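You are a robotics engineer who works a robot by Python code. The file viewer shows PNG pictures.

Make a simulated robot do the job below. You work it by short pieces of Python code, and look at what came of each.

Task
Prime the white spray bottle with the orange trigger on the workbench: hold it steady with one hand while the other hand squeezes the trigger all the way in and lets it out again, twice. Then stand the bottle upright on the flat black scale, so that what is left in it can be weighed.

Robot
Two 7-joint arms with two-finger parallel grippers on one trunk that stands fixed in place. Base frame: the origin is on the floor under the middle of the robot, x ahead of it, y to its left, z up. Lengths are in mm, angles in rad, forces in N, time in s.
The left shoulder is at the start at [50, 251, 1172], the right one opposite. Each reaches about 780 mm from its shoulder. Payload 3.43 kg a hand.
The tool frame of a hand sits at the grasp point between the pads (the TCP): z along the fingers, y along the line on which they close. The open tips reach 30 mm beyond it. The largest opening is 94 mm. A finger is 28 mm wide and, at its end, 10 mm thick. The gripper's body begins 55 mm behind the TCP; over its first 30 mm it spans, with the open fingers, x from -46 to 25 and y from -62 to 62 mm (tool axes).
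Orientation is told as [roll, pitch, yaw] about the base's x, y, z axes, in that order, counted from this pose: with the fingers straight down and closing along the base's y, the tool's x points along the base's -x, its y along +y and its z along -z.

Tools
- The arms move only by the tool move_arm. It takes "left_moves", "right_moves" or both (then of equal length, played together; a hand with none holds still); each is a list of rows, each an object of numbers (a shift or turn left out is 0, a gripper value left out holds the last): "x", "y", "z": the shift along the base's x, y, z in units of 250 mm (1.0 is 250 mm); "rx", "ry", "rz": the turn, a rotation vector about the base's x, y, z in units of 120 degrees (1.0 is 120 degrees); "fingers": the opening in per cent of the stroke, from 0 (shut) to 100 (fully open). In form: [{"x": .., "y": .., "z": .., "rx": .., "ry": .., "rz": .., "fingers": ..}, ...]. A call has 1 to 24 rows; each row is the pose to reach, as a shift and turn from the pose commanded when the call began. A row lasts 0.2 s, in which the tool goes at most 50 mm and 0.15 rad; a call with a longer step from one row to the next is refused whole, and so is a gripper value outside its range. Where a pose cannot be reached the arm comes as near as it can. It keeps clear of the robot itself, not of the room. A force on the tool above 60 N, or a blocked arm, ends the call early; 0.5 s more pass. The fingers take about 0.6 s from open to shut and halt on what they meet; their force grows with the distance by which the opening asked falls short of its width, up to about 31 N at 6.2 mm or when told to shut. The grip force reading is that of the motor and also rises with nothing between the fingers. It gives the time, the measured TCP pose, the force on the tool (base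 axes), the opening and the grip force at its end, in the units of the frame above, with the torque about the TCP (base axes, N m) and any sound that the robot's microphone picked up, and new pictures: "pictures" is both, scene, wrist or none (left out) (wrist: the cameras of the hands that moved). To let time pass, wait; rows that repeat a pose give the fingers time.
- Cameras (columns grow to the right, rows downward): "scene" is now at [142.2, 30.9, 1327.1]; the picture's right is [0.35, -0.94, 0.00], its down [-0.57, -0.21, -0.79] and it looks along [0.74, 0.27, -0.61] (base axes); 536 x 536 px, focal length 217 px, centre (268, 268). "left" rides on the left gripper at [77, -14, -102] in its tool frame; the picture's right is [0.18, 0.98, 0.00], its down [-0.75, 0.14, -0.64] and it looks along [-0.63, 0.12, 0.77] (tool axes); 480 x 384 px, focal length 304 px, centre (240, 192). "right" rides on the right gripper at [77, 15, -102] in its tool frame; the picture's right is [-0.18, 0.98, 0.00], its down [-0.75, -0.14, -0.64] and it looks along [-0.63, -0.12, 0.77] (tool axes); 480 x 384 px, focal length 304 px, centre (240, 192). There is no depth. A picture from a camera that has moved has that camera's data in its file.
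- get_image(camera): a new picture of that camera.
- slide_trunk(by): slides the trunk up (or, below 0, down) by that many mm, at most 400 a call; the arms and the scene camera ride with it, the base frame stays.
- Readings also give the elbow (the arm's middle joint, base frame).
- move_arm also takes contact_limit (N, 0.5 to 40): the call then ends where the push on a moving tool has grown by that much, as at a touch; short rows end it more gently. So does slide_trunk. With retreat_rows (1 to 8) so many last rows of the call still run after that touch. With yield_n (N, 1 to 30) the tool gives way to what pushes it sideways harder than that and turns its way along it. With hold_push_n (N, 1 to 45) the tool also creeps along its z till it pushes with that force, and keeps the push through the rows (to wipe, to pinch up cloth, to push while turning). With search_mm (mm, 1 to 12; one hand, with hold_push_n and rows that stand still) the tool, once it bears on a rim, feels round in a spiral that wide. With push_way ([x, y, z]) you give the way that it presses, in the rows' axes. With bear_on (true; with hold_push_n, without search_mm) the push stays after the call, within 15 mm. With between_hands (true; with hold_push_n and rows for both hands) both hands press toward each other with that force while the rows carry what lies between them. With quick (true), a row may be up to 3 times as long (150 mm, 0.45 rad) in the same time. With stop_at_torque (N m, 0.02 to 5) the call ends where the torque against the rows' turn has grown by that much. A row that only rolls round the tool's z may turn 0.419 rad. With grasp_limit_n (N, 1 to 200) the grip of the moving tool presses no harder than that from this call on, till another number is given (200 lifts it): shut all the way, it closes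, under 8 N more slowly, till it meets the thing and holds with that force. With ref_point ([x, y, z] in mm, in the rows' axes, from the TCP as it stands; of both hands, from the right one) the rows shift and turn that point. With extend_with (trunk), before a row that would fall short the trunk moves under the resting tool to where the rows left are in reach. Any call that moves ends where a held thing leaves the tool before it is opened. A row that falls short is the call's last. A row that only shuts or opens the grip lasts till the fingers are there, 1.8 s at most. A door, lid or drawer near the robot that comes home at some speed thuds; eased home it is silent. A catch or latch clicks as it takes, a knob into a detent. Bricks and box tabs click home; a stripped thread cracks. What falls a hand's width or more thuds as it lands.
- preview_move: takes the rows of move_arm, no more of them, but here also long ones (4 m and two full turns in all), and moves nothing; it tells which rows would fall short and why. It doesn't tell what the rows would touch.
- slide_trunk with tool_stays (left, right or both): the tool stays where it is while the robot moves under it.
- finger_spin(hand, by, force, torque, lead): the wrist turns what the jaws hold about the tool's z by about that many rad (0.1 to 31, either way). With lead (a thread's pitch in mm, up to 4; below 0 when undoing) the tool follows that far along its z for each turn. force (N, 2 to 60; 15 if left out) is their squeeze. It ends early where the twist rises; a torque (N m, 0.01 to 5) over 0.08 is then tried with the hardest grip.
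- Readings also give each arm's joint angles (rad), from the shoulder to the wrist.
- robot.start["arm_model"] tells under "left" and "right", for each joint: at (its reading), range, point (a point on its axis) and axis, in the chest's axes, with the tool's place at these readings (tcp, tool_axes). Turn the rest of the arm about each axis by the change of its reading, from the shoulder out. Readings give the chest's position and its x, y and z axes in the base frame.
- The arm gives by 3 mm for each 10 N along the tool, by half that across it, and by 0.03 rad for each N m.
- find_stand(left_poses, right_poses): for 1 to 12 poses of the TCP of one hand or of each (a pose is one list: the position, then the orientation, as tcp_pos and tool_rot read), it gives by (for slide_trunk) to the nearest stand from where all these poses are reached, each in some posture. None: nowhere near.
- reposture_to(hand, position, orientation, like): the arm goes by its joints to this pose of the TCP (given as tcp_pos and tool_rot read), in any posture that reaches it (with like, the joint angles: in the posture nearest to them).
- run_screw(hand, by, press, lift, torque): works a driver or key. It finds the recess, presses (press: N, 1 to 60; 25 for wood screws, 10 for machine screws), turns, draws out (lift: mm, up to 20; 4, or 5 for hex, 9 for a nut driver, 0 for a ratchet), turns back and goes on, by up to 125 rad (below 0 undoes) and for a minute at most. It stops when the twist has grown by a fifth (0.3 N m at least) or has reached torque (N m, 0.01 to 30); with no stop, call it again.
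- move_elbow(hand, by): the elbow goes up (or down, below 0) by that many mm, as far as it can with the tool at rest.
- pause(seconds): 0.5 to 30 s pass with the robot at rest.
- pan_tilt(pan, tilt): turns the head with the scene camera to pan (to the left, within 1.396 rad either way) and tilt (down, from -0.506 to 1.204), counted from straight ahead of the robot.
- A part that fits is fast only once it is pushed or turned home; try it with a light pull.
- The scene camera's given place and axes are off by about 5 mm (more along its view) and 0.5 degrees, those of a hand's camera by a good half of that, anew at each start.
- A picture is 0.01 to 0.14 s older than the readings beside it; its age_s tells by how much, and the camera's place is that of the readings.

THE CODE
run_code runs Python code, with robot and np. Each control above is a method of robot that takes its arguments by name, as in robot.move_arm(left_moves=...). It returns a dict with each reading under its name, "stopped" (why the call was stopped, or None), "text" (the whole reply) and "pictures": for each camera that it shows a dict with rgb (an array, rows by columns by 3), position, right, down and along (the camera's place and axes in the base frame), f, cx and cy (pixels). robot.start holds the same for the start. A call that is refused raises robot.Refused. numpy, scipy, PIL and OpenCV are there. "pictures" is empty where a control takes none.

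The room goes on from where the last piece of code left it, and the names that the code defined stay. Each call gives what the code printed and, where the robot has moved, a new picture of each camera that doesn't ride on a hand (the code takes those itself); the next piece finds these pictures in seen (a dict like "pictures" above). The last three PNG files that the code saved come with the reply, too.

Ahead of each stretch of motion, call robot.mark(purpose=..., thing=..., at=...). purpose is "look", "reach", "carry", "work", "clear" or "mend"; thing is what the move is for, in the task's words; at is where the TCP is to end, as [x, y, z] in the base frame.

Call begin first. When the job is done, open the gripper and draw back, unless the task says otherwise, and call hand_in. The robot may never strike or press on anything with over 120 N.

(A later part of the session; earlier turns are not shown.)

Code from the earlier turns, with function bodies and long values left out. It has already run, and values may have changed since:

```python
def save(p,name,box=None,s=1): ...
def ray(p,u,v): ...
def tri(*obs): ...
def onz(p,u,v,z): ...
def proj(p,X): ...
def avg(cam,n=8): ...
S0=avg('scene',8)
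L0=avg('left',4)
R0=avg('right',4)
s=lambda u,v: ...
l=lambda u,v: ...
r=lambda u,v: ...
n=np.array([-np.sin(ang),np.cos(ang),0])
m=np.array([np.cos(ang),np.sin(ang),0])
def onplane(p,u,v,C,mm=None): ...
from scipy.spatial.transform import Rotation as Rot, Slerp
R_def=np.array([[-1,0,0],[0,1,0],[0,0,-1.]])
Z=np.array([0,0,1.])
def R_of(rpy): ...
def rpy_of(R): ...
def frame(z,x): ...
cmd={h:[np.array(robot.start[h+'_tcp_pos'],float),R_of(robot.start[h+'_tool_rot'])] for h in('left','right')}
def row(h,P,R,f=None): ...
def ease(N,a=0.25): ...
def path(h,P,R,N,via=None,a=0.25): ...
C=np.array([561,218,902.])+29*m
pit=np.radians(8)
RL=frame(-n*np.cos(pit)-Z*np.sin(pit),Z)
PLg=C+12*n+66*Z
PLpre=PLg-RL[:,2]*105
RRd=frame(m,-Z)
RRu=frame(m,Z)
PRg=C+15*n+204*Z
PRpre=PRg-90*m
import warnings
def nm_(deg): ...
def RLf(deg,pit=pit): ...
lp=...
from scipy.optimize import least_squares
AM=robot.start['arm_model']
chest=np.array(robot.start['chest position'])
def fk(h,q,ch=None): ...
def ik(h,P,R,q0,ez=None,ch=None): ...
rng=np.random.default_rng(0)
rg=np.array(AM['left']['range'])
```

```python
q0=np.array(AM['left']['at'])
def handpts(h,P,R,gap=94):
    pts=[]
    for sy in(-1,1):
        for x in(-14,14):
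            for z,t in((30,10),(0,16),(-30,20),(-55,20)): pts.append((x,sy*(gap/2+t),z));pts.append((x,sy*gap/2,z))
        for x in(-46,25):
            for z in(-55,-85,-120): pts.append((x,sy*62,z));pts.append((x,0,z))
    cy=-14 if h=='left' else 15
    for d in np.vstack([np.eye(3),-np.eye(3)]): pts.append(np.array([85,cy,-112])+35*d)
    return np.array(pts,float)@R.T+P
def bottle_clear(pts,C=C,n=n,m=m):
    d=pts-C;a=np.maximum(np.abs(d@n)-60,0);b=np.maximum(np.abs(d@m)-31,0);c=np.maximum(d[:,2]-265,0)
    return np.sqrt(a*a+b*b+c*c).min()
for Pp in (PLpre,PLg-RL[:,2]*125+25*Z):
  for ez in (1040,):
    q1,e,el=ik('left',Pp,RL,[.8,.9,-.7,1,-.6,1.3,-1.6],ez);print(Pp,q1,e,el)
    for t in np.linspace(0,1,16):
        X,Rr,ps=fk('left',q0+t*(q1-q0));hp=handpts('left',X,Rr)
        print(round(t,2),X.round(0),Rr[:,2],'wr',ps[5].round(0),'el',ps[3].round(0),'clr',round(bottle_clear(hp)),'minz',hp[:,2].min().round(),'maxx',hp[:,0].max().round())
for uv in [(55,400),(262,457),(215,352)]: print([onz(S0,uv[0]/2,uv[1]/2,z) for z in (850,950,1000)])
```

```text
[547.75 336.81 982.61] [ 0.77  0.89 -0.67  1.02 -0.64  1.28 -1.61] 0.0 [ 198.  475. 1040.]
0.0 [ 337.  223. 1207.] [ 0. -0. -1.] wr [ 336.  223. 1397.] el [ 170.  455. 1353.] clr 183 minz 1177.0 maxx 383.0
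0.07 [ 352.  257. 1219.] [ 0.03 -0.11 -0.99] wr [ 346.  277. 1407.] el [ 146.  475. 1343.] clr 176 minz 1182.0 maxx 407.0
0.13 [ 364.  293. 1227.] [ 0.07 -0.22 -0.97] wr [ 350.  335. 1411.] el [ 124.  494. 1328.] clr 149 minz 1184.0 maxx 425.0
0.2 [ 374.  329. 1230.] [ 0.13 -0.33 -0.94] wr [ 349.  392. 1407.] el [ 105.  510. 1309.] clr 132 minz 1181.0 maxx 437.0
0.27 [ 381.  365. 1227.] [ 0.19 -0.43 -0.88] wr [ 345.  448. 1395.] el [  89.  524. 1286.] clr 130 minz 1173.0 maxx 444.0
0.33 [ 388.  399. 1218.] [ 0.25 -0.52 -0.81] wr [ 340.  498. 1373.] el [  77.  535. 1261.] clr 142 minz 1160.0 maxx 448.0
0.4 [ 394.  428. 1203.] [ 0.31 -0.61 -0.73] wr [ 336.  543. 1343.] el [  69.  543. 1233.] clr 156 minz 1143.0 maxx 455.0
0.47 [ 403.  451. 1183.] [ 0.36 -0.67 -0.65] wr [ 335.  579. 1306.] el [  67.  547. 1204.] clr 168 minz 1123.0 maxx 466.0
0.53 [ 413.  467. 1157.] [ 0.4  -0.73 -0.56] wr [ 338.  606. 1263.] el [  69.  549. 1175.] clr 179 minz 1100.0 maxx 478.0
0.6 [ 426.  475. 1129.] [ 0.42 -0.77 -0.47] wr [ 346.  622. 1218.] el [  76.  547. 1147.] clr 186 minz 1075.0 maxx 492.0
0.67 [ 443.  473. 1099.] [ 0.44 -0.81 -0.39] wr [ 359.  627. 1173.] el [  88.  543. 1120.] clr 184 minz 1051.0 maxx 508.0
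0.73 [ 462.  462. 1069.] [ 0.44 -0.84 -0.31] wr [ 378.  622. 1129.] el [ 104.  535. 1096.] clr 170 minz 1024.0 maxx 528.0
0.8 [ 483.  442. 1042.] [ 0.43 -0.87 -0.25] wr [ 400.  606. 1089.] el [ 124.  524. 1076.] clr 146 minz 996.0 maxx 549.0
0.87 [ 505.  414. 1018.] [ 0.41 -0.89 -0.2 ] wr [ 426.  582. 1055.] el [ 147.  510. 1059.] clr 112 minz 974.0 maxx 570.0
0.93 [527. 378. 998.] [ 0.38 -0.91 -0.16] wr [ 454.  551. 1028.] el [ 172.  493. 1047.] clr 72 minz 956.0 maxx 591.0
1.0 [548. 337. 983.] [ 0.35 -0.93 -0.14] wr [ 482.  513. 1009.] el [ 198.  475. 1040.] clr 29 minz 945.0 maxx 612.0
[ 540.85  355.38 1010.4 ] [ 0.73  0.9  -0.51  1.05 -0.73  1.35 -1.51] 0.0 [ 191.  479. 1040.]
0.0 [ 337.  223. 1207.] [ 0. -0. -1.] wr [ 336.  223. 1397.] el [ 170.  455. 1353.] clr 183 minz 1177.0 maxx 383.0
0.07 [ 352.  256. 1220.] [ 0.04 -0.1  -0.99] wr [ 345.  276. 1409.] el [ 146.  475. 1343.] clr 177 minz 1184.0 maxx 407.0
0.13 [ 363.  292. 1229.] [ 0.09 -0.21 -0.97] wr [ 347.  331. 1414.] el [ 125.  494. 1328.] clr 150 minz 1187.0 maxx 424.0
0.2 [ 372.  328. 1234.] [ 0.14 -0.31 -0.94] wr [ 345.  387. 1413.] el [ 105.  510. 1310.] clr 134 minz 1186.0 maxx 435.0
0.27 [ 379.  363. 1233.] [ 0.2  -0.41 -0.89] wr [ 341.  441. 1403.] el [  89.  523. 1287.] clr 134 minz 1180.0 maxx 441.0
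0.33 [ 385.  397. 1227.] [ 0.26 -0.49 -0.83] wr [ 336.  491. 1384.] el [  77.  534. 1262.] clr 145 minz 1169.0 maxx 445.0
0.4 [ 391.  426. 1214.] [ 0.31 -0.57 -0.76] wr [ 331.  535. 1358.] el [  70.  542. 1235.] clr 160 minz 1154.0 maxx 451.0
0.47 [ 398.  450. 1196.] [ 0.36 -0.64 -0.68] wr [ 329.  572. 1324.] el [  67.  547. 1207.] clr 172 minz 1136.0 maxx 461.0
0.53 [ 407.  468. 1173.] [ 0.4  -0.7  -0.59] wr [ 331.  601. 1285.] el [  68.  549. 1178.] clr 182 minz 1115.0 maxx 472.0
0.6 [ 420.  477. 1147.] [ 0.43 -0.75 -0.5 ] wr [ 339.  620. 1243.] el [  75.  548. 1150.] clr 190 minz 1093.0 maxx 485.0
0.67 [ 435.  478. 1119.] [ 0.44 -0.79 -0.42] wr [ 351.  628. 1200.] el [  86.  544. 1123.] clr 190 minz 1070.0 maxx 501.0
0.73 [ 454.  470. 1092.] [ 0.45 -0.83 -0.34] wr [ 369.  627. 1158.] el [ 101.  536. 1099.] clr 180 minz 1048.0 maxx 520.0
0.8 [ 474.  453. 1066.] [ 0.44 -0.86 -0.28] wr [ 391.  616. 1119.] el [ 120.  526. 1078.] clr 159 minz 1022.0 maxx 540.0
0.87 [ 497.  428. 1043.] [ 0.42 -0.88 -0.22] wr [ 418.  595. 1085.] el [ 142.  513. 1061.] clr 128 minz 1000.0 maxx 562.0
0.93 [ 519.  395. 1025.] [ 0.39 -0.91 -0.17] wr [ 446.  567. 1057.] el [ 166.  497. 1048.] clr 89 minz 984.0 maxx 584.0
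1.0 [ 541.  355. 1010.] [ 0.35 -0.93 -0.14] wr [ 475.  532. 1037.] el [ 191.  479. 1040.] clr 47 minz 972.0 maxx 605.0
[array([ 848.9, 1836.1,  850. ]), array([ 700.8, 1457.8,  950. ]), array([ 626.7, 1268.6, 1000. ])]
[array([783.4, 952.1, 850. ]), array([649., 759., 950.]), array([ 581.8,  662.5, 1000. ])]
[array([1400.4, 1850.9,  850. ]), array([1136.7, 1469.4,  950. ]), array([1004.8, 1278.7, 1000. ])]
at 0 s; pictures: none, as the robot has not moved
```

```python
def show(o,hs=('left','right')):
    print('t',o.get('time'),'stopped',o['stopped'])
    for k,v in o.items():
        if k in('text','pictures','time','stopped','chest axes'):continue
        if k.startswith(('left_','right_')) and not k.startswith(hs):continue
        print(' ',k,v)
Pp=PLg-RL[:,2]*125+25*Z
robot.mark(purpose='reach',thing='white spray bottle',at=[float(x) for x in PLg.round()])
o=robot.reposture_to(hand='left',position=[float(x) for x in Pp],orientation=[float(x) for x in rpy_of(RL)],like=[float(x) for x in q1])
show(o);print(Pp,rpy_of(RL))
cmd['left']=[Pp.copy(),RL.copy()]
L1=avg('left',4);S1=avg('scene',8)
save(L1,'l1.png',None,2);save(S1,'s1.png',(130,140,330,320),5)
```

```text
t 3.3 stopped None
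  left_tcp_pos [539.9, 355.3, 1011.6]
  left_tool_rot [-0.029, 1.434, 1.901]
  left_force [0.2, -0.3, -0.2]
  left_ft_torque [-0.03, -0.02, -0.04]
  left_finger_gap 93.9
  left_gripper_force 0.0
  left_joint angles [0.723, 0.899, -0.497, 1.056, -0.735, 1.346, -1.51]
  left_elbow [191.1, 479.0, 1037.1]
  right_tcp_pos [398.4, -63.9, 1233.0]
  right_tool_rot [0.001, 0.0, -0.002]
  right_force [0.0, 0.4, -0.3]
  right_ft_torque [0.01, -0.01, -0.01]
  right_finger_gap 94.2
  right_gripper_force 0.1
  right_joint angles [2.063, 0.278, -1.382, 1.429, -1.117, 1.93, -1.859]
  right_elbow [305.2, -312.6, 1312.0]
  trunk travel left (down, up) [-387.0, 45.0]
  chest position [0.5, -0.3, 1171.0]
  head pan, tilt [0.353, 0.658]
[ 540.85  355.38 1010.4 ] [-0.    1.43  1.93]
at 3 s; pictures: scene, l1.png, s1.png
```

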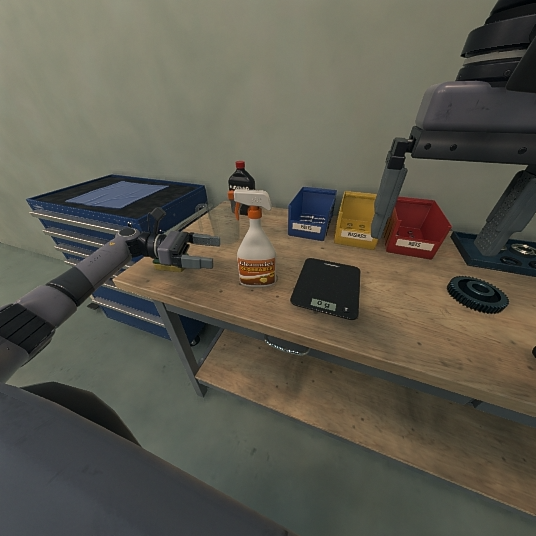

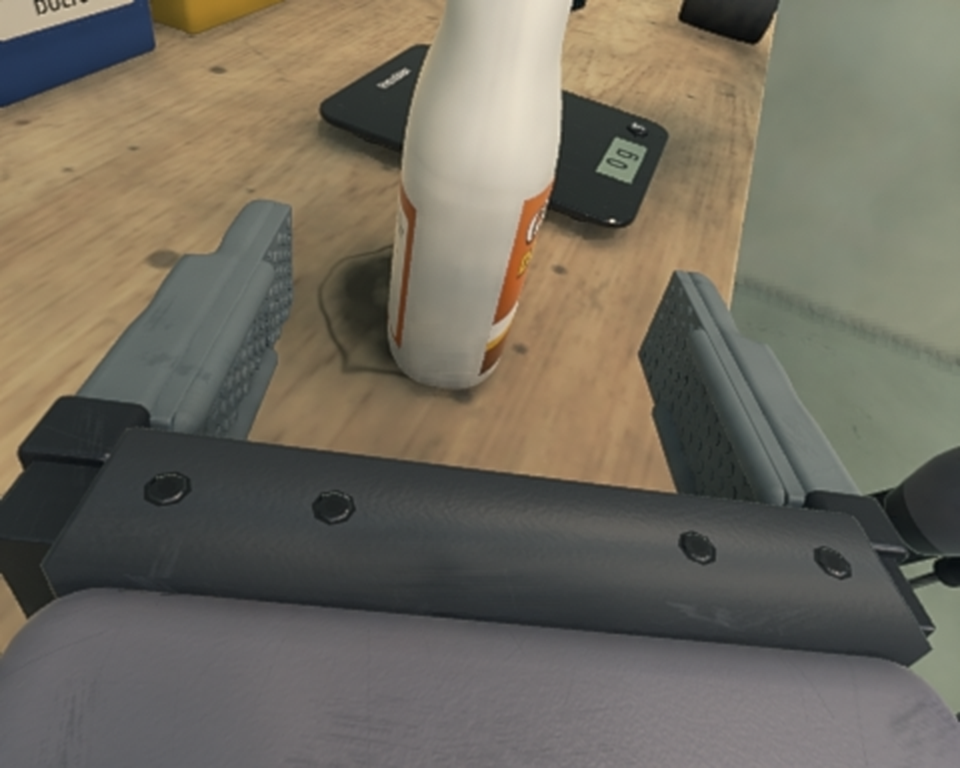

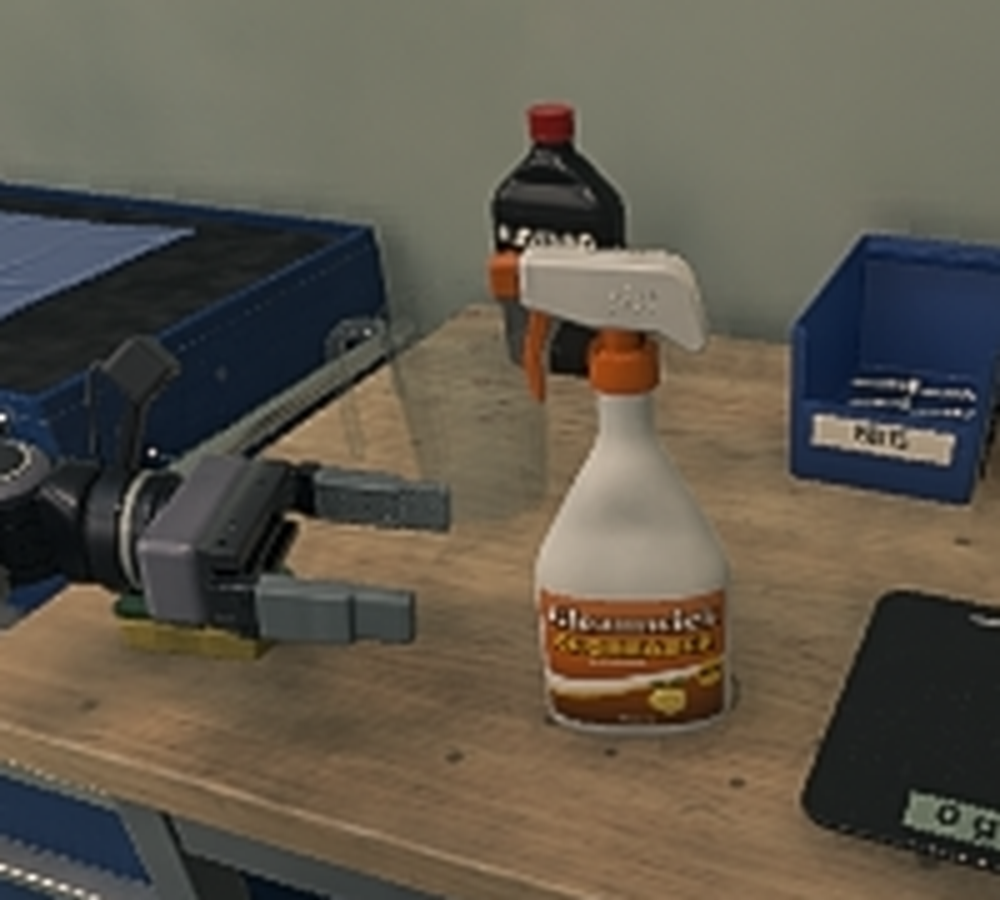

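```python
l1=lambda u,v:(L1,u/2,v/2)
print('TL',tri(s(266,757),l(738,510),l1(524,201)))
print('BL',tri(s(285,930),l(735,225),l1(480,374)))
print('knots',tri(s(364,984),l(555,124),r(531,147),l1(520,349)),tri(s(542,1026),l(188,73),r(152,214),l1(560,269)))
for uv in((524,201),(415,209)):
    X=onz(*l1(*uv),998.5);print(X,(X-C)@n,(X-C)@m)
for uv in((401,180),(556,180),(392,270),(527,280),(445,10),(570,10),(418,90),(562,90)):
    X=onplane(*l1(*uv),C+10*n,n);print(uv,X,(X-C)@m)
print('btn',tri((S0,190+781/5,140+848/5),(L0,51.5,146),(R0,283.5,124),l1(637,128)))
print('logo',tri((S0,190+709/5,140+625/5),(R0,321.5,204),l1(394,78)))
for uv in[(527,225),(556,430),(755,190)]:print(onz(R0,uv[0]/2,uv[1]/2,920))
for uv in[(598,226),(602,257),(680,247)]:print('disp',onz(R0,uv[0]/2,uv[1]/2,920))
```

```text
TL (array([555.8, 266.6, 998.2]), [1.3, 0.4, 1.6])
BL (array([555.5, 265.8, 913.3]), [2.2, 1.0, 1.6])
knots (array([547. , 227.8, 901.5]), [1.1, 0.7, 0.9, 1.0]) (array([548.6, 153.2, 901.1]), [0.3, 0.4, 0.6, 1.0])
[557.2 265.  998.5] 45.37682728594179 -16.178785335943836
[584.  291.8 998.5] 61.15425373609986 18.282102850663463
(401, 180) [609.65 246.76 977.64] 26.624936199726612
(556, 180) [554.92 226.41 989.18] -31.76403819414421
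(392, 270) [609.89 246.85 934.05] 26.88294748422816
(527, 280) [554.57 226.28 940.52] -32.145114860128416
(445, 10) [ 601.49  243.73 1038.39] 17.922133188161276
(570, 10) [ 565.46  230.33 1045.7 ] -20.51778404576674
(418, 90) [ 606.92  245.75 1012.45] 23.71056585954426
(562, 90) [ 561.47  228.84 1021.83] -24.777489202700433
btn (array([545.7, -24.3, 919.1]), [1.1, 0.1, 1.7, 0.9])
logo (array([720.1,  30.8, 918. ]), [1.6, 0.9, 1.3])
[519.6 -50.7 920. ]
[731.1 -52.1 920. ]
[523.4 110.1 920. ]
disp [530.    0.1 920. ]
disp [555.9   1.5 920. ]
disp [558.4  59.3 920. ]
at 3 s; pictures: none, as the robot has not moved
```

```python
C=np.array([561,218,901.5])+26.5*m
def go(left=None,right=None,**kw):
    a={}
    if left:a['left_moves']=[row('left',*q) for q in left]
    if right:a['right_moves']=[row('right',*q) for q in right]
    o=robot.move_arm(**a,**kw)
    for h,p in(('left',left),('right',right)):
        if p:
            cmd[h]=[np.array(p[-1][0],float),p[-1][1]] if not o['stopped'] else [np.array(o[h+'_tcp_pos']),R_of(o[h+'_tool_rot'])]
    return o
PLg=C+8*n+70*Z
lp=path('left',PLg,RL,7,via=PLg-RL[:,2]*70,a=0.35)
lp=[(*q,100) for q in lp]+[(PLg,RL,0)]
o=go(left=lp);show(o,('left',));print(PLg);print(o['text'][-300:])
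L2=avg('left',2);S2=avg('scene',8)
save(L2,'l1.png',None,2);save(S2,'s1.png',(200,150,300,300),7)
```

```text
t 6.2 stopped None
  left_tcp_pos [583.3, 235.9, 971.3]
  left_tool_rot [0.005, 1.433, 1.93]
  left_force [0.3, 1.0, 0.0]
  left_ft_torque [0.01, 0.03, -0.08]
  left_finger_gap 60.3
  left_gripper_force 30.7
  left_joint angles [0.766, 0.661, -0.606, 1.07, -0.866, 1.124, -1.496]
  left_elbow [229.7, 424.4, 1009.5]
  left joints allow a turn about the tool's z of [1.571, -5.061]
  trunk travel left (down, up) [-387.0, 45.0]
  chest position [0.6, -0.2, 1171.0]
  head pan, tilt [0.353, 0.658]
[583.05 234.74 971.5 ]
, -1.119, 1.93, -1.859]
right_elbow: [305.2, -312.6, 1312.0]
left joints allow a turn about the tool's z of: [1.571, -5.061]
trunk travel left (down, up): [-387.0, 45.0]
chest position: [0.6, -0.2, 1171.0]
chest axes: [[1.0, 0.0, 0.0], [0.0, 1.0, 0.0], [0.0, 0.0, 1.0]]
head pan, tilt: [0.353, 0.658]
at 6 s; pictures: scene, l1.png, s1.png
```

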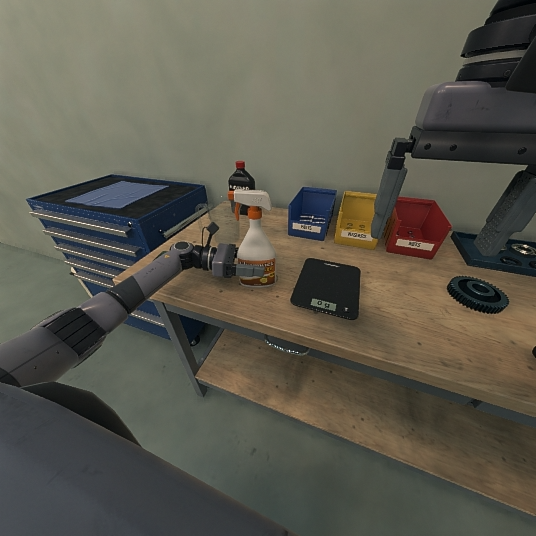

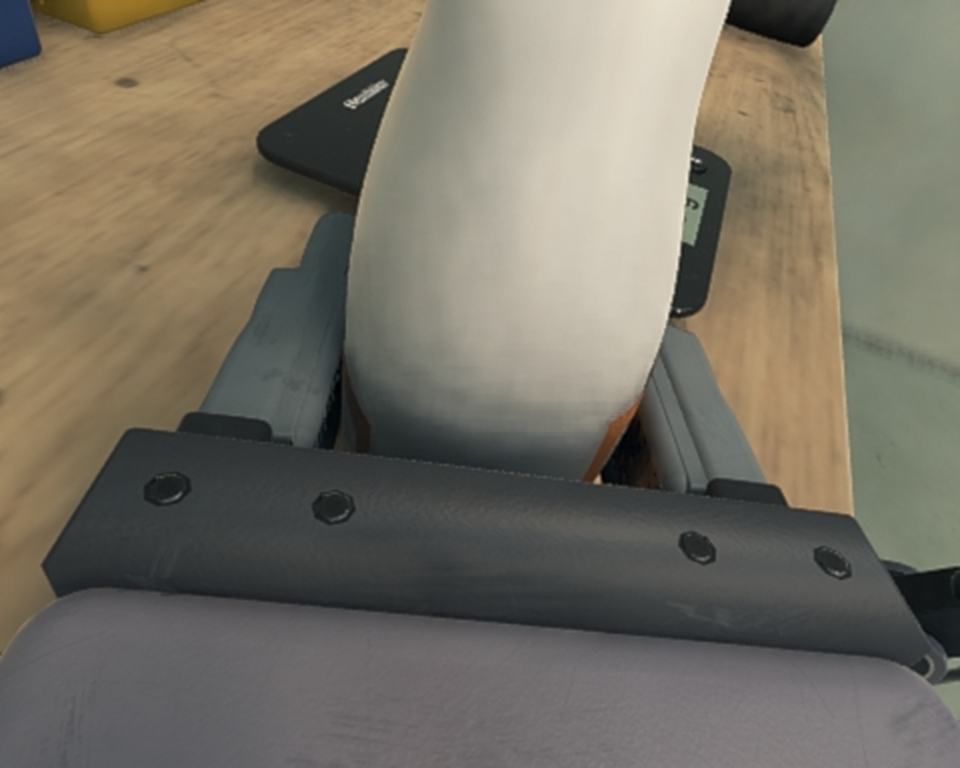

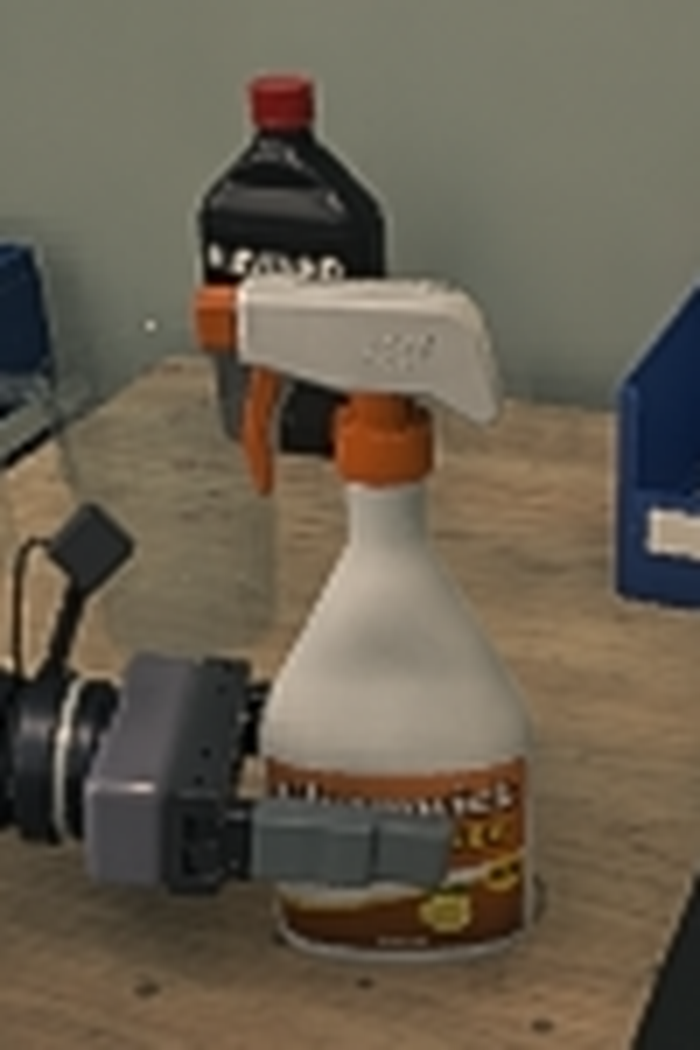

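```python
def Lpose(Cb,hd):
    n_,m_=nm_(hd);return np.array(Cb,float)+8*n_+70*Z,RLf(hd)
for Cb,hd in (((*C,),20.4),((565,165,945),20.4),((565,140,945),20.4),((565,150,945),28),((560,110,945),22),((560,80,945),22)):
    n_,m_=nm_(hd);P=np.array(Cb)+15*n_+204*Z
    for nm,RR in(('down',frame(m_,-Z)),('up',frame(m_,Z))):
        rp=path('right',P-80*m_,RR,20);lp=path('left',*Lpose(Cb,hd),20)
        print(Cb,hd,nm,robot.preview_move(left_moves=[row('left',*q) for q in lp+lp[-1:]*2],right_moves=[row('right',*q) for q in rp]+[row('right',P+15*n_,RR),row('right',P-12*n_,RR)])['text'][:200])
n_,m_=nm_(22);P=np.array([560,110,945])+15*n_+204*Z
for ez in(1100,1200,1300):
    print(ik('right',P,frame(m_,-Z),AM['right']['at'],ez),ik('right',P,frame(m_,Z),AM['right']['at'][:6]+[1],ez))
```

```text
(np.float64(585.8379727215352), np.float64(227.23715925402811), np.float64(901.5)) 20.4 down right hand would fall short: row 17, 18, 19, 20, 21, 22 (row 17: the arm would meet the robot's body; short by 15.0 mm and 0.07 rad; no clear posture reaches the last pose from here; it does with the 
(np.float64(585.8379727215352), np.float64(227.23715925402811), np.float64(901.5)) 20.4 up right hand would fall short: row 19, 21, 22 (row 19: the arm would meet the robot's body; short by 7.0 mm and 0.052 rad; no clear posture reaches the last pose from here; it does with the tool turned 
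(565, 165, 945) 20.4 down right hand would fall short: row 21 (row 21: the arm would meet the robot's body; short by 15.0 mm and 0.0 rad; another posture of the arm reaches the last pose; with extend_with the robot looks for a
(565, 165, 945) 20.4 up every row is in reach
(565, 140, 945) 20.4 down every row is in reach
(565, 140, 945) 20.4 up every row is in reach
(565, 150, 945) 28 down right hand would fall short: row 21, 22 (row 21: the arm would meet the robot's body; short by 72.0 mm and 0.0 rad; another posture of the arm reaches the last pose; with extend_with the robot looks f
(565, 150, 945) 28 up every row is in reach
(560, 110, 945) 22 down every row is in reach
(560, 110, 945) 22 up every row is in reach
(560, 80, 945) 22 down every row is in reach
(560, 80, 945) 22 up every row is in reach
(array([ 2.06, -0.17, -2.17,  1.53, -2.86,  1.09, -0.91]), 3.8, array([ 311., -183., 1298.])) (array([ 2.06, -0.17, -2.17,  1.53, -2.86,  1.09,  2.23]), 3.8, array([ 311., -183., 1298.]))
(array([ 2.08, -0.18, -2.19,  1.54, -2.86,  1.08, -0.88]), 2.0, array([ 309., -181., 1302.])) (array([ 2.08, -0.18, -2.19,  1.54, -2.86,  1.08,  2.26]), 2.0, array([ 309., -181., 1302.]))
(array([ 2.09, -0.19, -2.21,  1.54, -2.86,  1.08, -0.85]), 0.1, array([ 306., -179., 1305.])) (array([ 2.09, -0.19, -2.21,  1.54, -2.86,  1.08,  2.29]), 0.1, array([ 306., -179., 1305.]))
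at 6 s; pictures: scene
```

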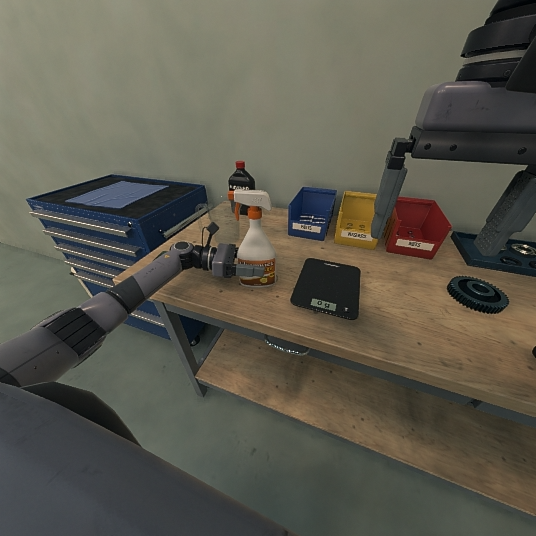

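```python
hd=22;Cb=np.array([562,105,947.]);n1,m1=nm_(hd)
PR=Cb+15*n1+204*Z;RR=frame(m1,-Z)
PL,RL1=Lpose(Cb,hd)
N=15
lp=path('left',PL,RL1,N,via=cmd['left'][0]+52*Z)
rp=path('right',PR-72*m1,RR,N)
print(robot.preview_move(left_moves=[row('left',*q) for q in lp],right_moves=[row('right',*q) for q in rp])['text'])
print([round(bottle_clear(handpts('right',*b),a[0]-8*n1-70*Z,n1,m1)) for a,b in zip(lp,rp)])
robot.mark(purpose='carry',thing='white spray bottle',at=[float(x) for x in PL.round()])
o=go(left=lp,right=rp);show(o);print(PL,PR-72*m1)
R3=avg('right',4);S3=avg('scene',8);L3=avg('left',2)
save(R3,'r1.png',None,2);save(S3,'s1.png',(200,120,420,320),5);save(L3,'l1.png',None,2)
```

```text
every row is in reach
[236, 228, 215, 195, 174, 153, 132, 113, 94, 75, 55, 36, 22, 14, 11]
t 9.8 stopped None
  left_tcp_pos [559.1, 112.0, 1016.8]
  left_tool_rot [-0.009, 1.432, 1.945]
  left_force [0.5, 0.1, -8.5]
  left_ft_torque [0.03, 0.03, -0.01]
  left_finger_gap 60.3
  left_gripper_force 31.1
  left_joint angles [0.778, 0.641, -0.756, 1.489, -1.061, 0.723, -1.138]
  left_elbow [231.3, 418.6, 1006.2]
  right_tcp_pos [489.2, 92.2, 1149.1]
  right_tool_rot [0.106, -1.569, 0.281]
  right_force [-1.0, -0.2, -0.6]
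  right_ft_torque [0.03, -0.02, 0.02]
  right_finger_gap 94.2
  right_gripper_force 0.0
  right_joint angles [2.164, -0.093, -2.149, 1.874, -2.859, 1.293, -0.843]
  right_elbow [298.4, -203.7, 1325.8]
  left joints allow a turn about the tool's z of [1.92, -5.585]
  right joints allow a turn about the tool's z of [3.84, -0.524]
  trunk travel left (down, up) [-387.0, 45.0]
  chest position [1.1, -0.0, 1171.2]
  head pan, tilt [0.353, 0.658]
[ 559.    112.42 1017.  ] [ 489.62   91.94 1151.  ]
at 10 s; pictures: scene, r1.png, s1.png, l1.png
```

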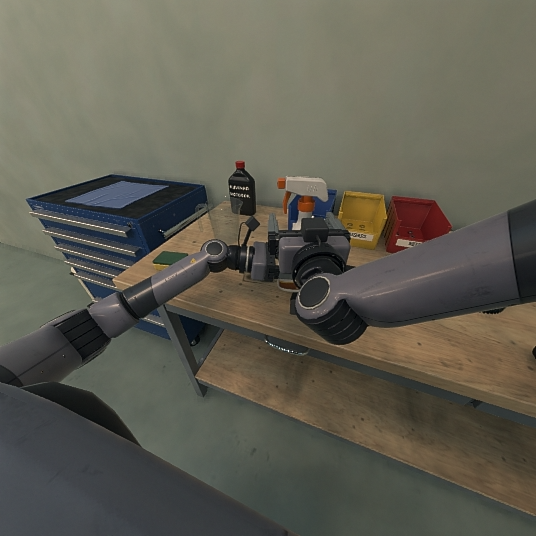

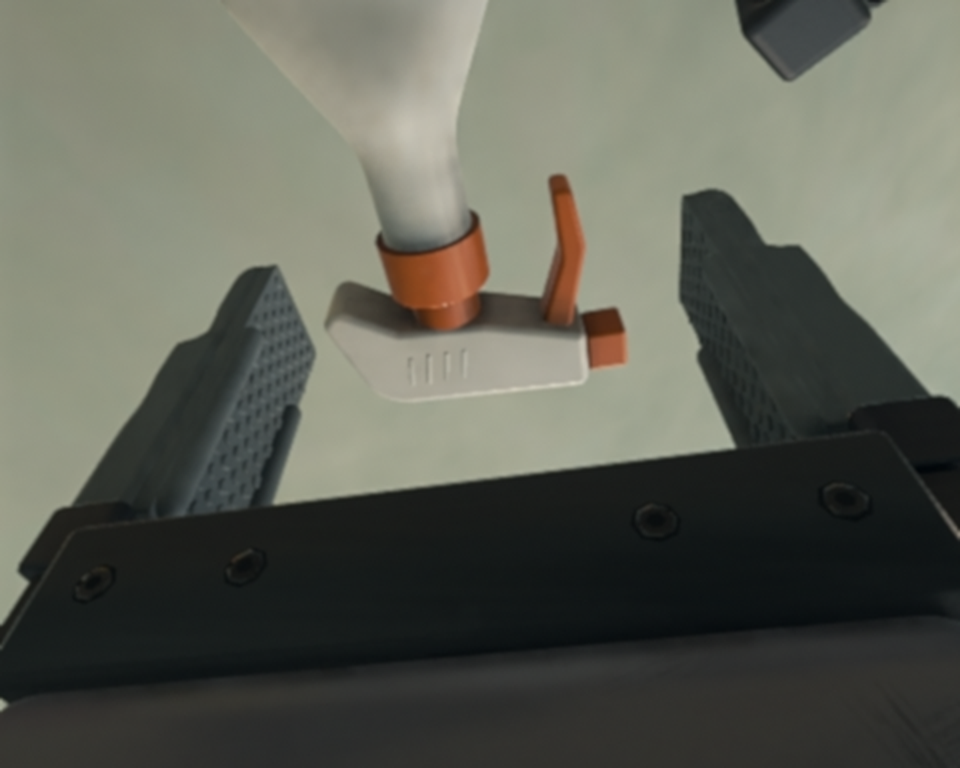

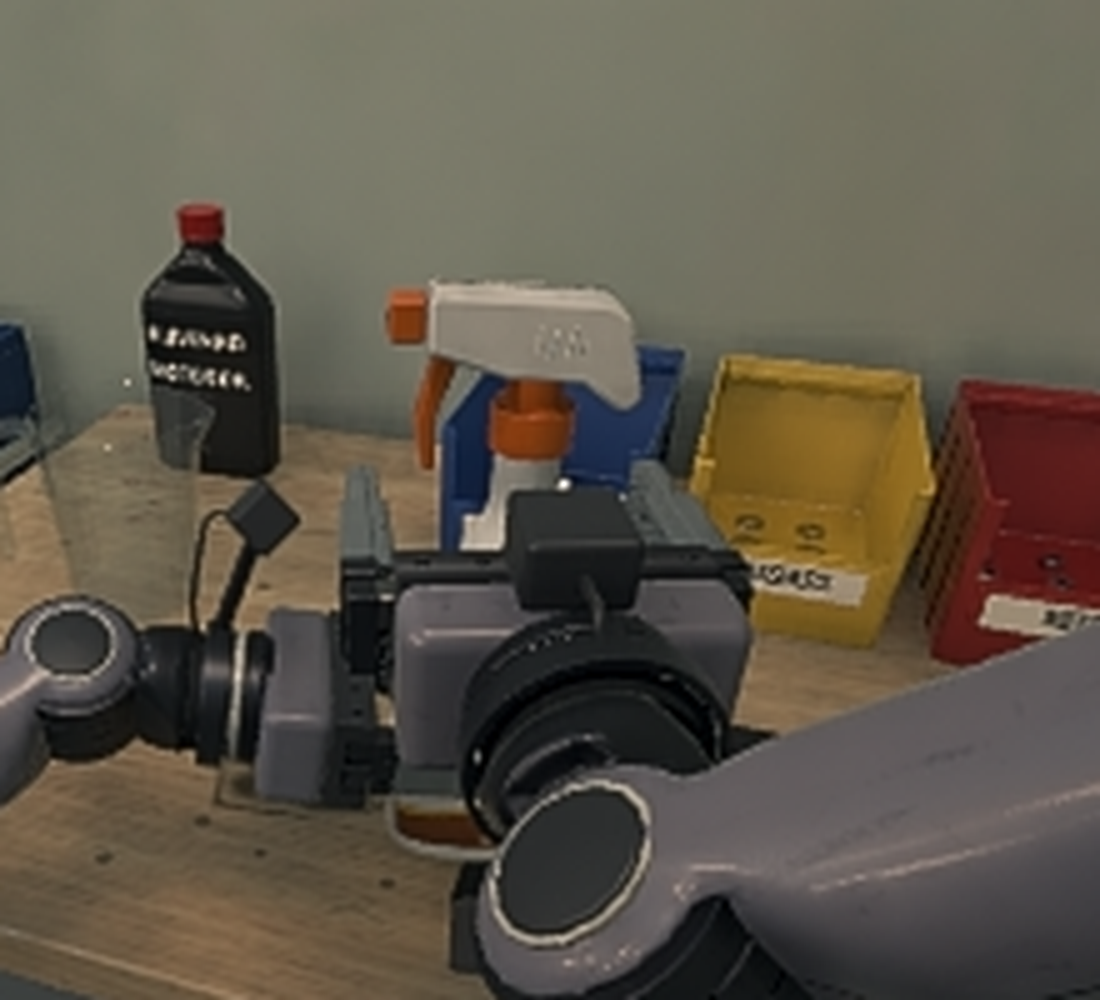

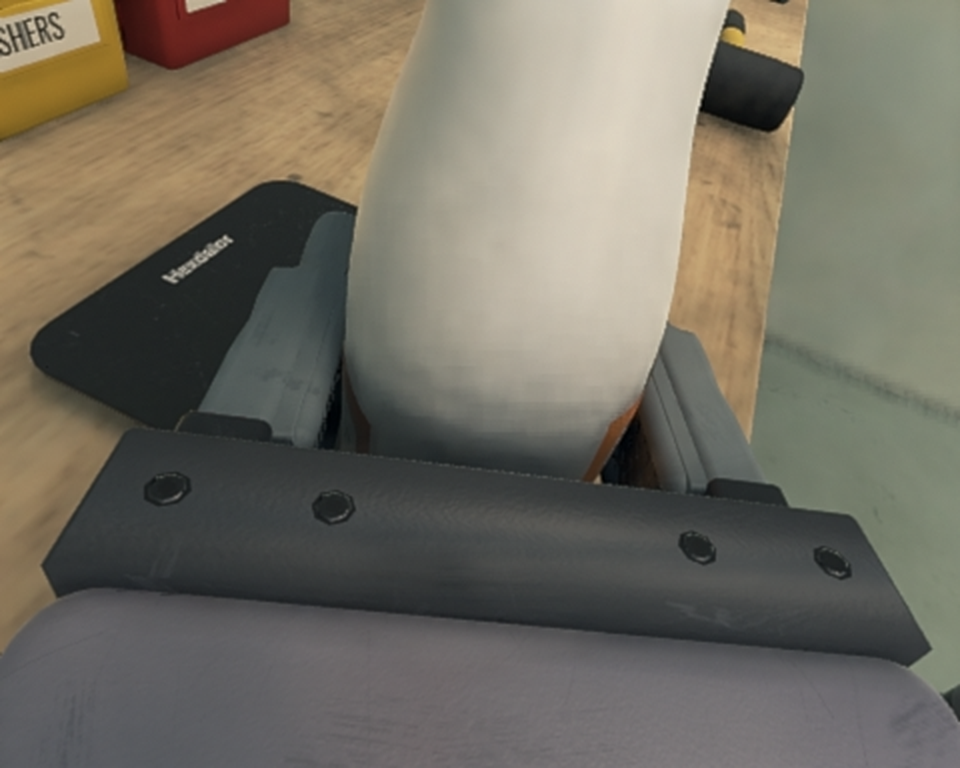

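```python
save(R3,'r1.png',(150,70,330,210),6);save(S3,'s1.png',(265,168,345,228),12)
```

```text
at 10 s; pictures: r1.png, s1.png
```

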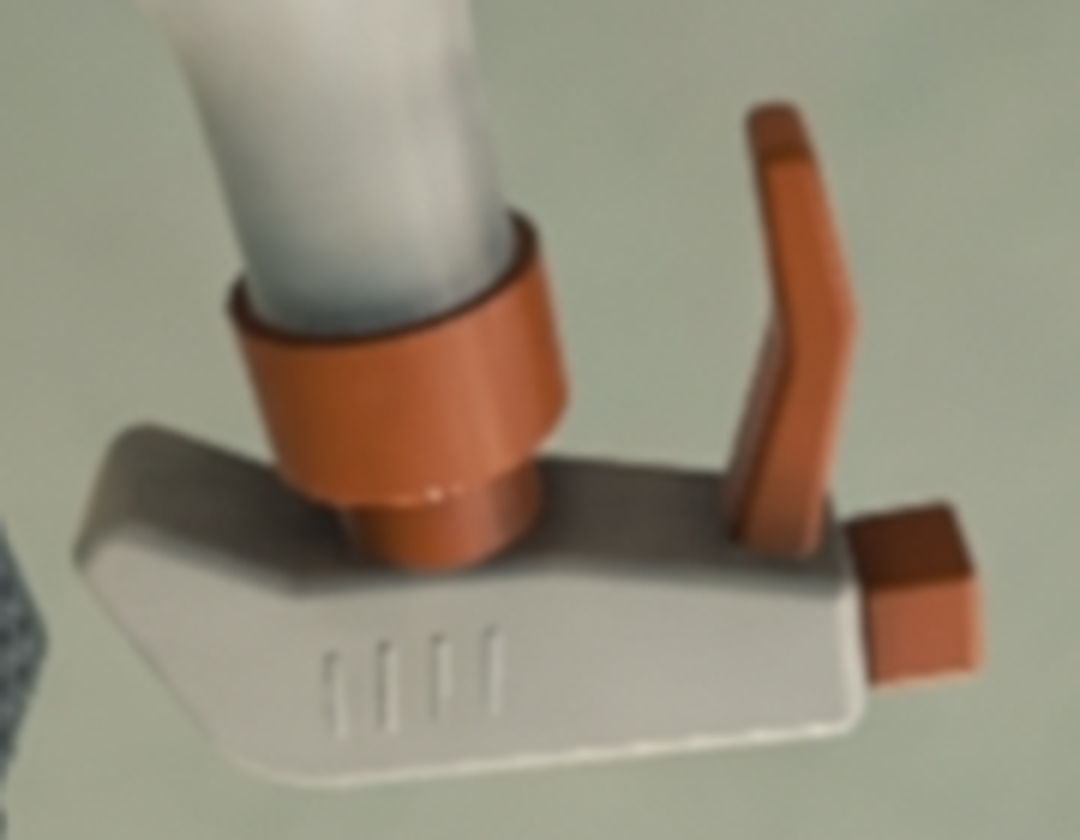

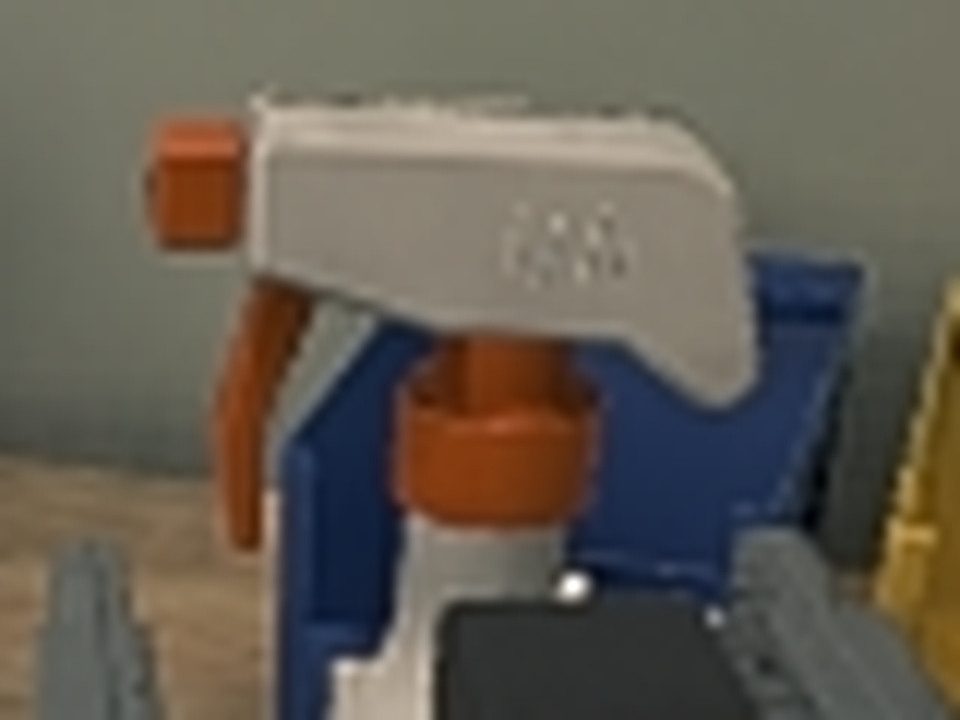

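```python
r3=lambda u,v:(R3,150+u/6,70+v/6);s3=lambda u,v:(S3,265+u/12,168+v/12)
def loc(X): d=np.array(X)-Cb;return np.array([d@n1,d@m1,d[2]]).round(1)
for k,a,b in [('noz front bot near',(977,572),(156,248)),('noz front top near',(981,672),(154,155)),('trig tip near',(785,163),(245,550)),('trig knee',(853,325),(214,420)),('shroud kink',(295,595),(622,343)),('shroud tail',(125,530),(715,408)),('shroud front bot',(845,595),(255,272)),('collar bot near',(385,338),(495,528)),('collar top near',(410,500),(497,428)),('ribs',(412,683),(567,245))]:
    X,e=tri(r3(*a),s3(*b));print(k,loc(X),e)
for k,a in [('collar back',(228,305)),('collar front',(540,240)),('collar back top',(275,465)),('collar front top',(568,395)),('tip mid',(778,132)),('tip front',(806,130)),('knee',(853,300)),('tail',(130,475))]:
    print(k,loc(onplane(*r3(*a),Cb,m1)))
print('tcp',loc(o['right_tcp_pos']),R_of(o['right_tool_rot']).T@np.column_stack([n1,m1,Z]))
# check hand-camera calibration on the finger tips
Rm=R_of(o['right_tool_rot']);Pm=np.array(o['right_tcp_pos'])
for x in(14,-14):
    for y in(47,-47):print(x,y,proj(R3,Pm+Rm@[x,y,30])*2)
```

```text
noz front bot near [ 56.5  -8.7 249.9] [0.7, 0.7]
noz front top near [ 56.8  -8.9 263.9] [1.1, 1.1]
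trig tip near [ 40.2  -7.5 199.7] [0.6, 0.6]
trig knee [ 45.8  -2.9 220.3] [0.7, 0.7]
shroud kink [-17.  -13.4 235.7] [0.8, 0.8]
shroud tail [-33.2 -12.6 224.8] [0.4, 0.4]
shroud front bot [ 41.5 -12.7 247.4] [0.6, 0.6]
collar bot near [  0.3 -15.7 206.4] [0.8, 0.8]
collar top near [  0.4 -17.1 223.7] [2.4, 2.4]
ribs [ -7.1 -12.3 250.7] [1.3, 1.3]
collar back [-18.6  -0.  207.6]
collar front [ 14.7   0.  206.6]
collar back top [-19.2  -0.  227.2]
collar front top [ 14.4   0.  224.7]
tip mid [ 39.8  -0.  199.8]
tip front [ 42.5  -0.  200.1]
knee [ 45.6  -0.  219.2]
tail [-35.5   0.  225.5]
tcp [ 15.4 -72.3 202.1] [[ 0. -0. -1.]
 [ 1. -0.  0.]
 [ 0.  1. -0.]]
14 47 [674.36 188.74]
14 -47 [278.94 258.31]
-14 47 [672.52 294.37]
-14 -47 [319.48 349.34]
at 10 s; pictures: none, as the robot has not moved
```

```python
PR=Cb+12.8*n1-8*m1+199*Z
rp=path('right',PR,RR,5,a=0.4)
rp=[(*q,f) for q,f in zip(rp,(95,88,82,77,77))]
robot.mark(purpose='reach',thing='orange trigger',at=[float(x) for x in PR.round()])
o=go(right=rp);show(o);print('tcp',loc(o['right_tcp_pos']))
R4=avg('right',4);S4=avg('scene',8)
save(R4,'r1.png',None,2);save(S4,'s1.png',(255,160,355,250),10)
```

```text
t 11.3 stopped None
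  left_tcp_pos [559.0, 112.2, 1016.8]
  left_tool_rot [-0.009, 1.432, 1.945]
  left_force [0.0, 0.0, -7.9]
  left_ft_torque [0.1, 0.04, 0.0]
  left_finger_gap 60.3
  left_gripper_force 31.3
  left_joint angles [0.78, 0.641, -0.756, 1.489, -1.063, 0.723, -1.136]
  left_elbow [237.2, 418.2, 1006.4]
  right_tcp_pos [551.1, 114.0, 1143.9]
  right_tool_rot [-0.099, -1.569, 0.482]
  right_force [0.4, 0.0, 0.0]
  right_ft_torque [0.01, -0.01, 0.0]
  right_finger_gap 72.1
  right_gripper_force 0.0
  right_joint angles [2.14, -0.197, -2.262, 1.592, -2.857, 1.086, -0.78]
  right_elbow [301.1, -178.6, 1316.3]
  right joints allow a turn about the tool's z of [3.84, -0.175]
  trunk travel left (down, up) [-387.0, 45.0]
  chest position [1.7, -0.2, 1170.6]
  head pan, tilt [0.353, 0.658]
tcp [ 12.4  -6.7 196.9]
at 11 s; pictures: scene, r1.png, s1.png
```

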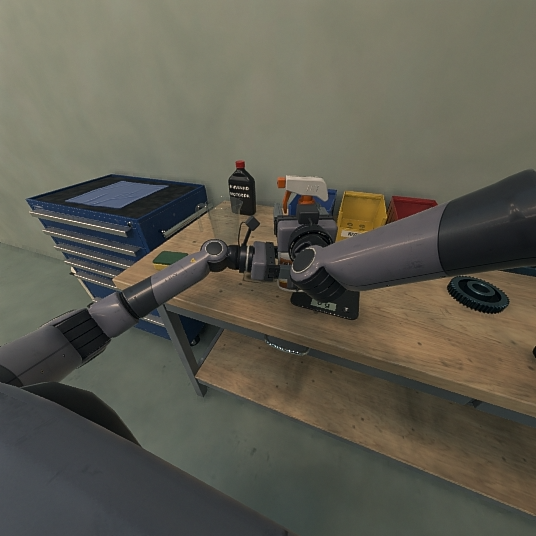

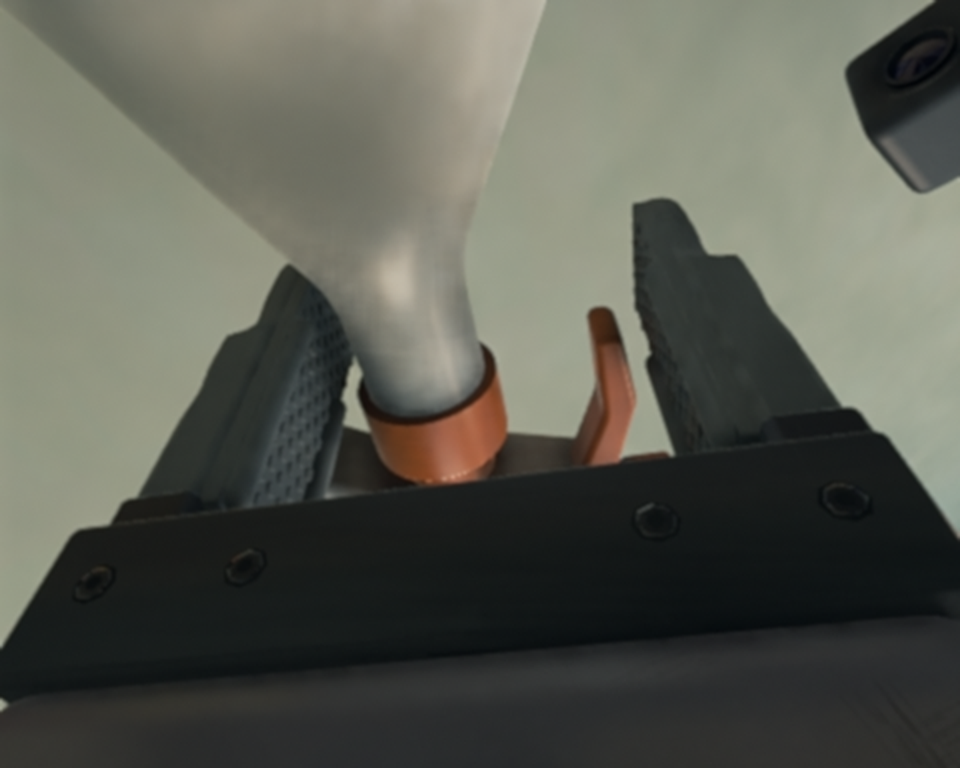

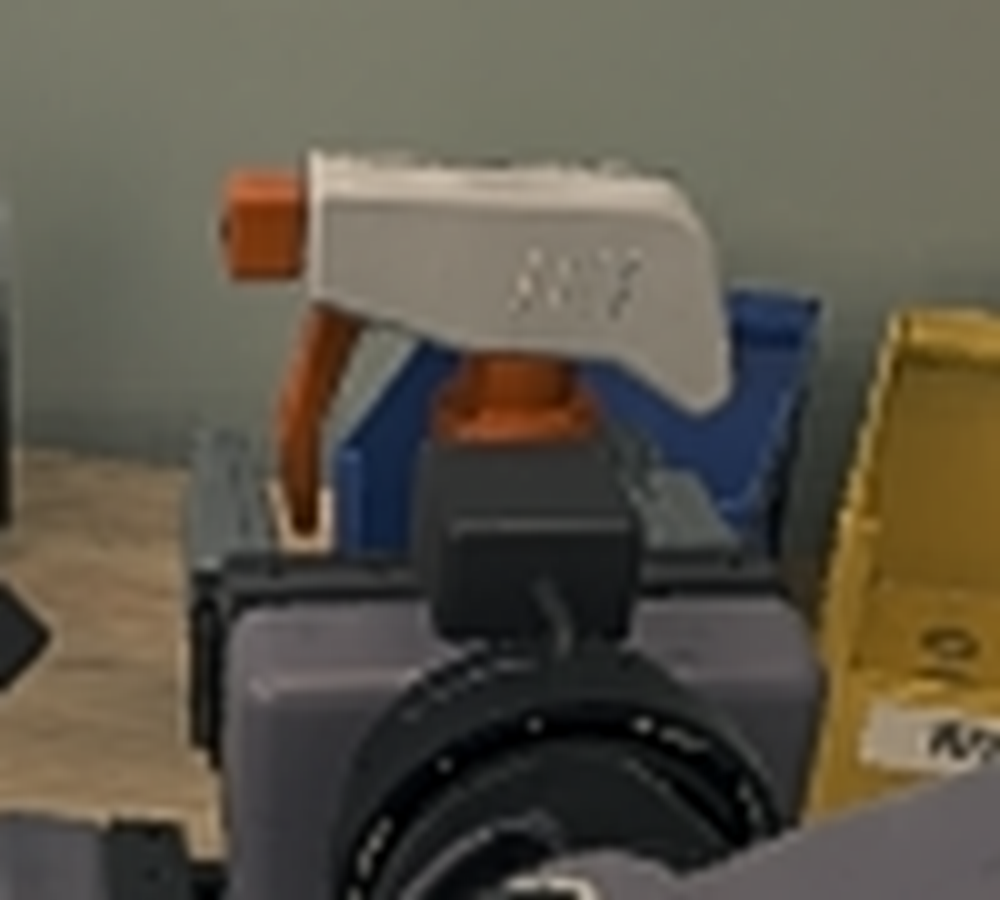

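```python
r4=lambda u,v:(R4,u/2,v/2)
for k,a,b in [('tip mid',(778,132),(604,326)),('collar back',(228,305),(358,395)),('collar front',(540,240),(497,367)),('knee',(853,318),(636,398))]:
    X,e=tri(r3(*a),r4(*b));print(k,loc(X),e,loc(onplane(*r4(*b),Cb,m1)))
Rm=R_of(o['right_tool_rot']);Pm=np.array(o['right_tcp_pos'])
for x in(14,-14):
    for y in(36,-36):print(x,y,proj(R4,Pm+Rm@[x,y,30])*2,proj(R4,Pm+Rm@[x,y,7])*2)
```

```text
tip mid [ 40.2  -0.8 199.4] [0.5, 0.5] [ 40.8   0.  199.9]
collar back [-17.2  -3.3 206.3] [0.6, 0.6] [-18.1  -0.  209.1]
collar front [ 15.4  -0.6 206.3] [0.6, 0.6] [ 16.    0.  206.8]
knee [ 45.9  -3.6 219.2] [0.7, 0.7] [ 47.2   0.  222.3]
14 36 [617.36 202.25] [637.35 249.91]
14 -36 [317.28 254.88] [295.2  306.56]
-14 36 [621.97 304.78] [640.  359.4]
-14 -36 [353.75 346.49] [338.67 402.94]
at 11 s; pictures: none, as the robot has not moved
```

```python
PR=Cb+13.2*n1-8*m1+200*Z
pc=lambda g:g/94*100
robot.mark(purpose='work',thing='orange trigger',at=[float(x) for x in (PR-7.5*n1).round()])
sq=[(PR-d*n1,RR,pc(g)) for g,d in zip((66,61,56,51,46,41,0,0),(0,0,0.2,2,4.2,6.3,7.2,7.2))]
o=go(right=sq);show(o);print('tcp',loc(o['right_tcp_pos']))
R5=avg('right',4);S5=avg('scene',8)
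save(R5,'r1.png',None,2);save(S5,'s1.png',(255,160,355,250),10)
```

```text
t 14.5 stopped None
  left_tcp_pos [559.3, 111.8, 1018.1]
  left_tool_rot [-0.043, 1.428, 1.911]
  left_force [-1.5, -1.2, -3.3]
  left_ft_torque [0.25, -0.02, 0.05]
  left_finger_gap 59.9
  left_gripper_force 30.9
  left_joint angles [0.784, 0.644, -0.759, 1.494, -1.068, 0.721, -1.133]
  left_elbow [233.7, 416.7, 1006.7]
  right_tcp_pos [552.9, 106.6, 1145.3]
  right_tool_rot [-1.747, -1.568, 2.126]
  right_force [0.4, 0.6, -1.7]
  right_ft_torque [-0.22, -0.11, -0.07]
  right_finger_gap 52.2
  right_gripper_force 28.2
  right_joint angles [2.161, -0.194, -2.286, 1.607, -2.857, 1.082, -0.754]
  right_elbow [296.8, -178.1, 1320.7]
  right joints allow a turn about the tool's z of [3.665, -0.175]
  trunk travel left (down, up) [-387.0, 45.0]
  chest position [1.7, -0.2, 1170.9]
  head pan, tilt [0.353, 0.658]
  heard click
tcp [  4.9  -7.8 198.3]
at 15 s; pictures: scene, r1.png, s1.png
```

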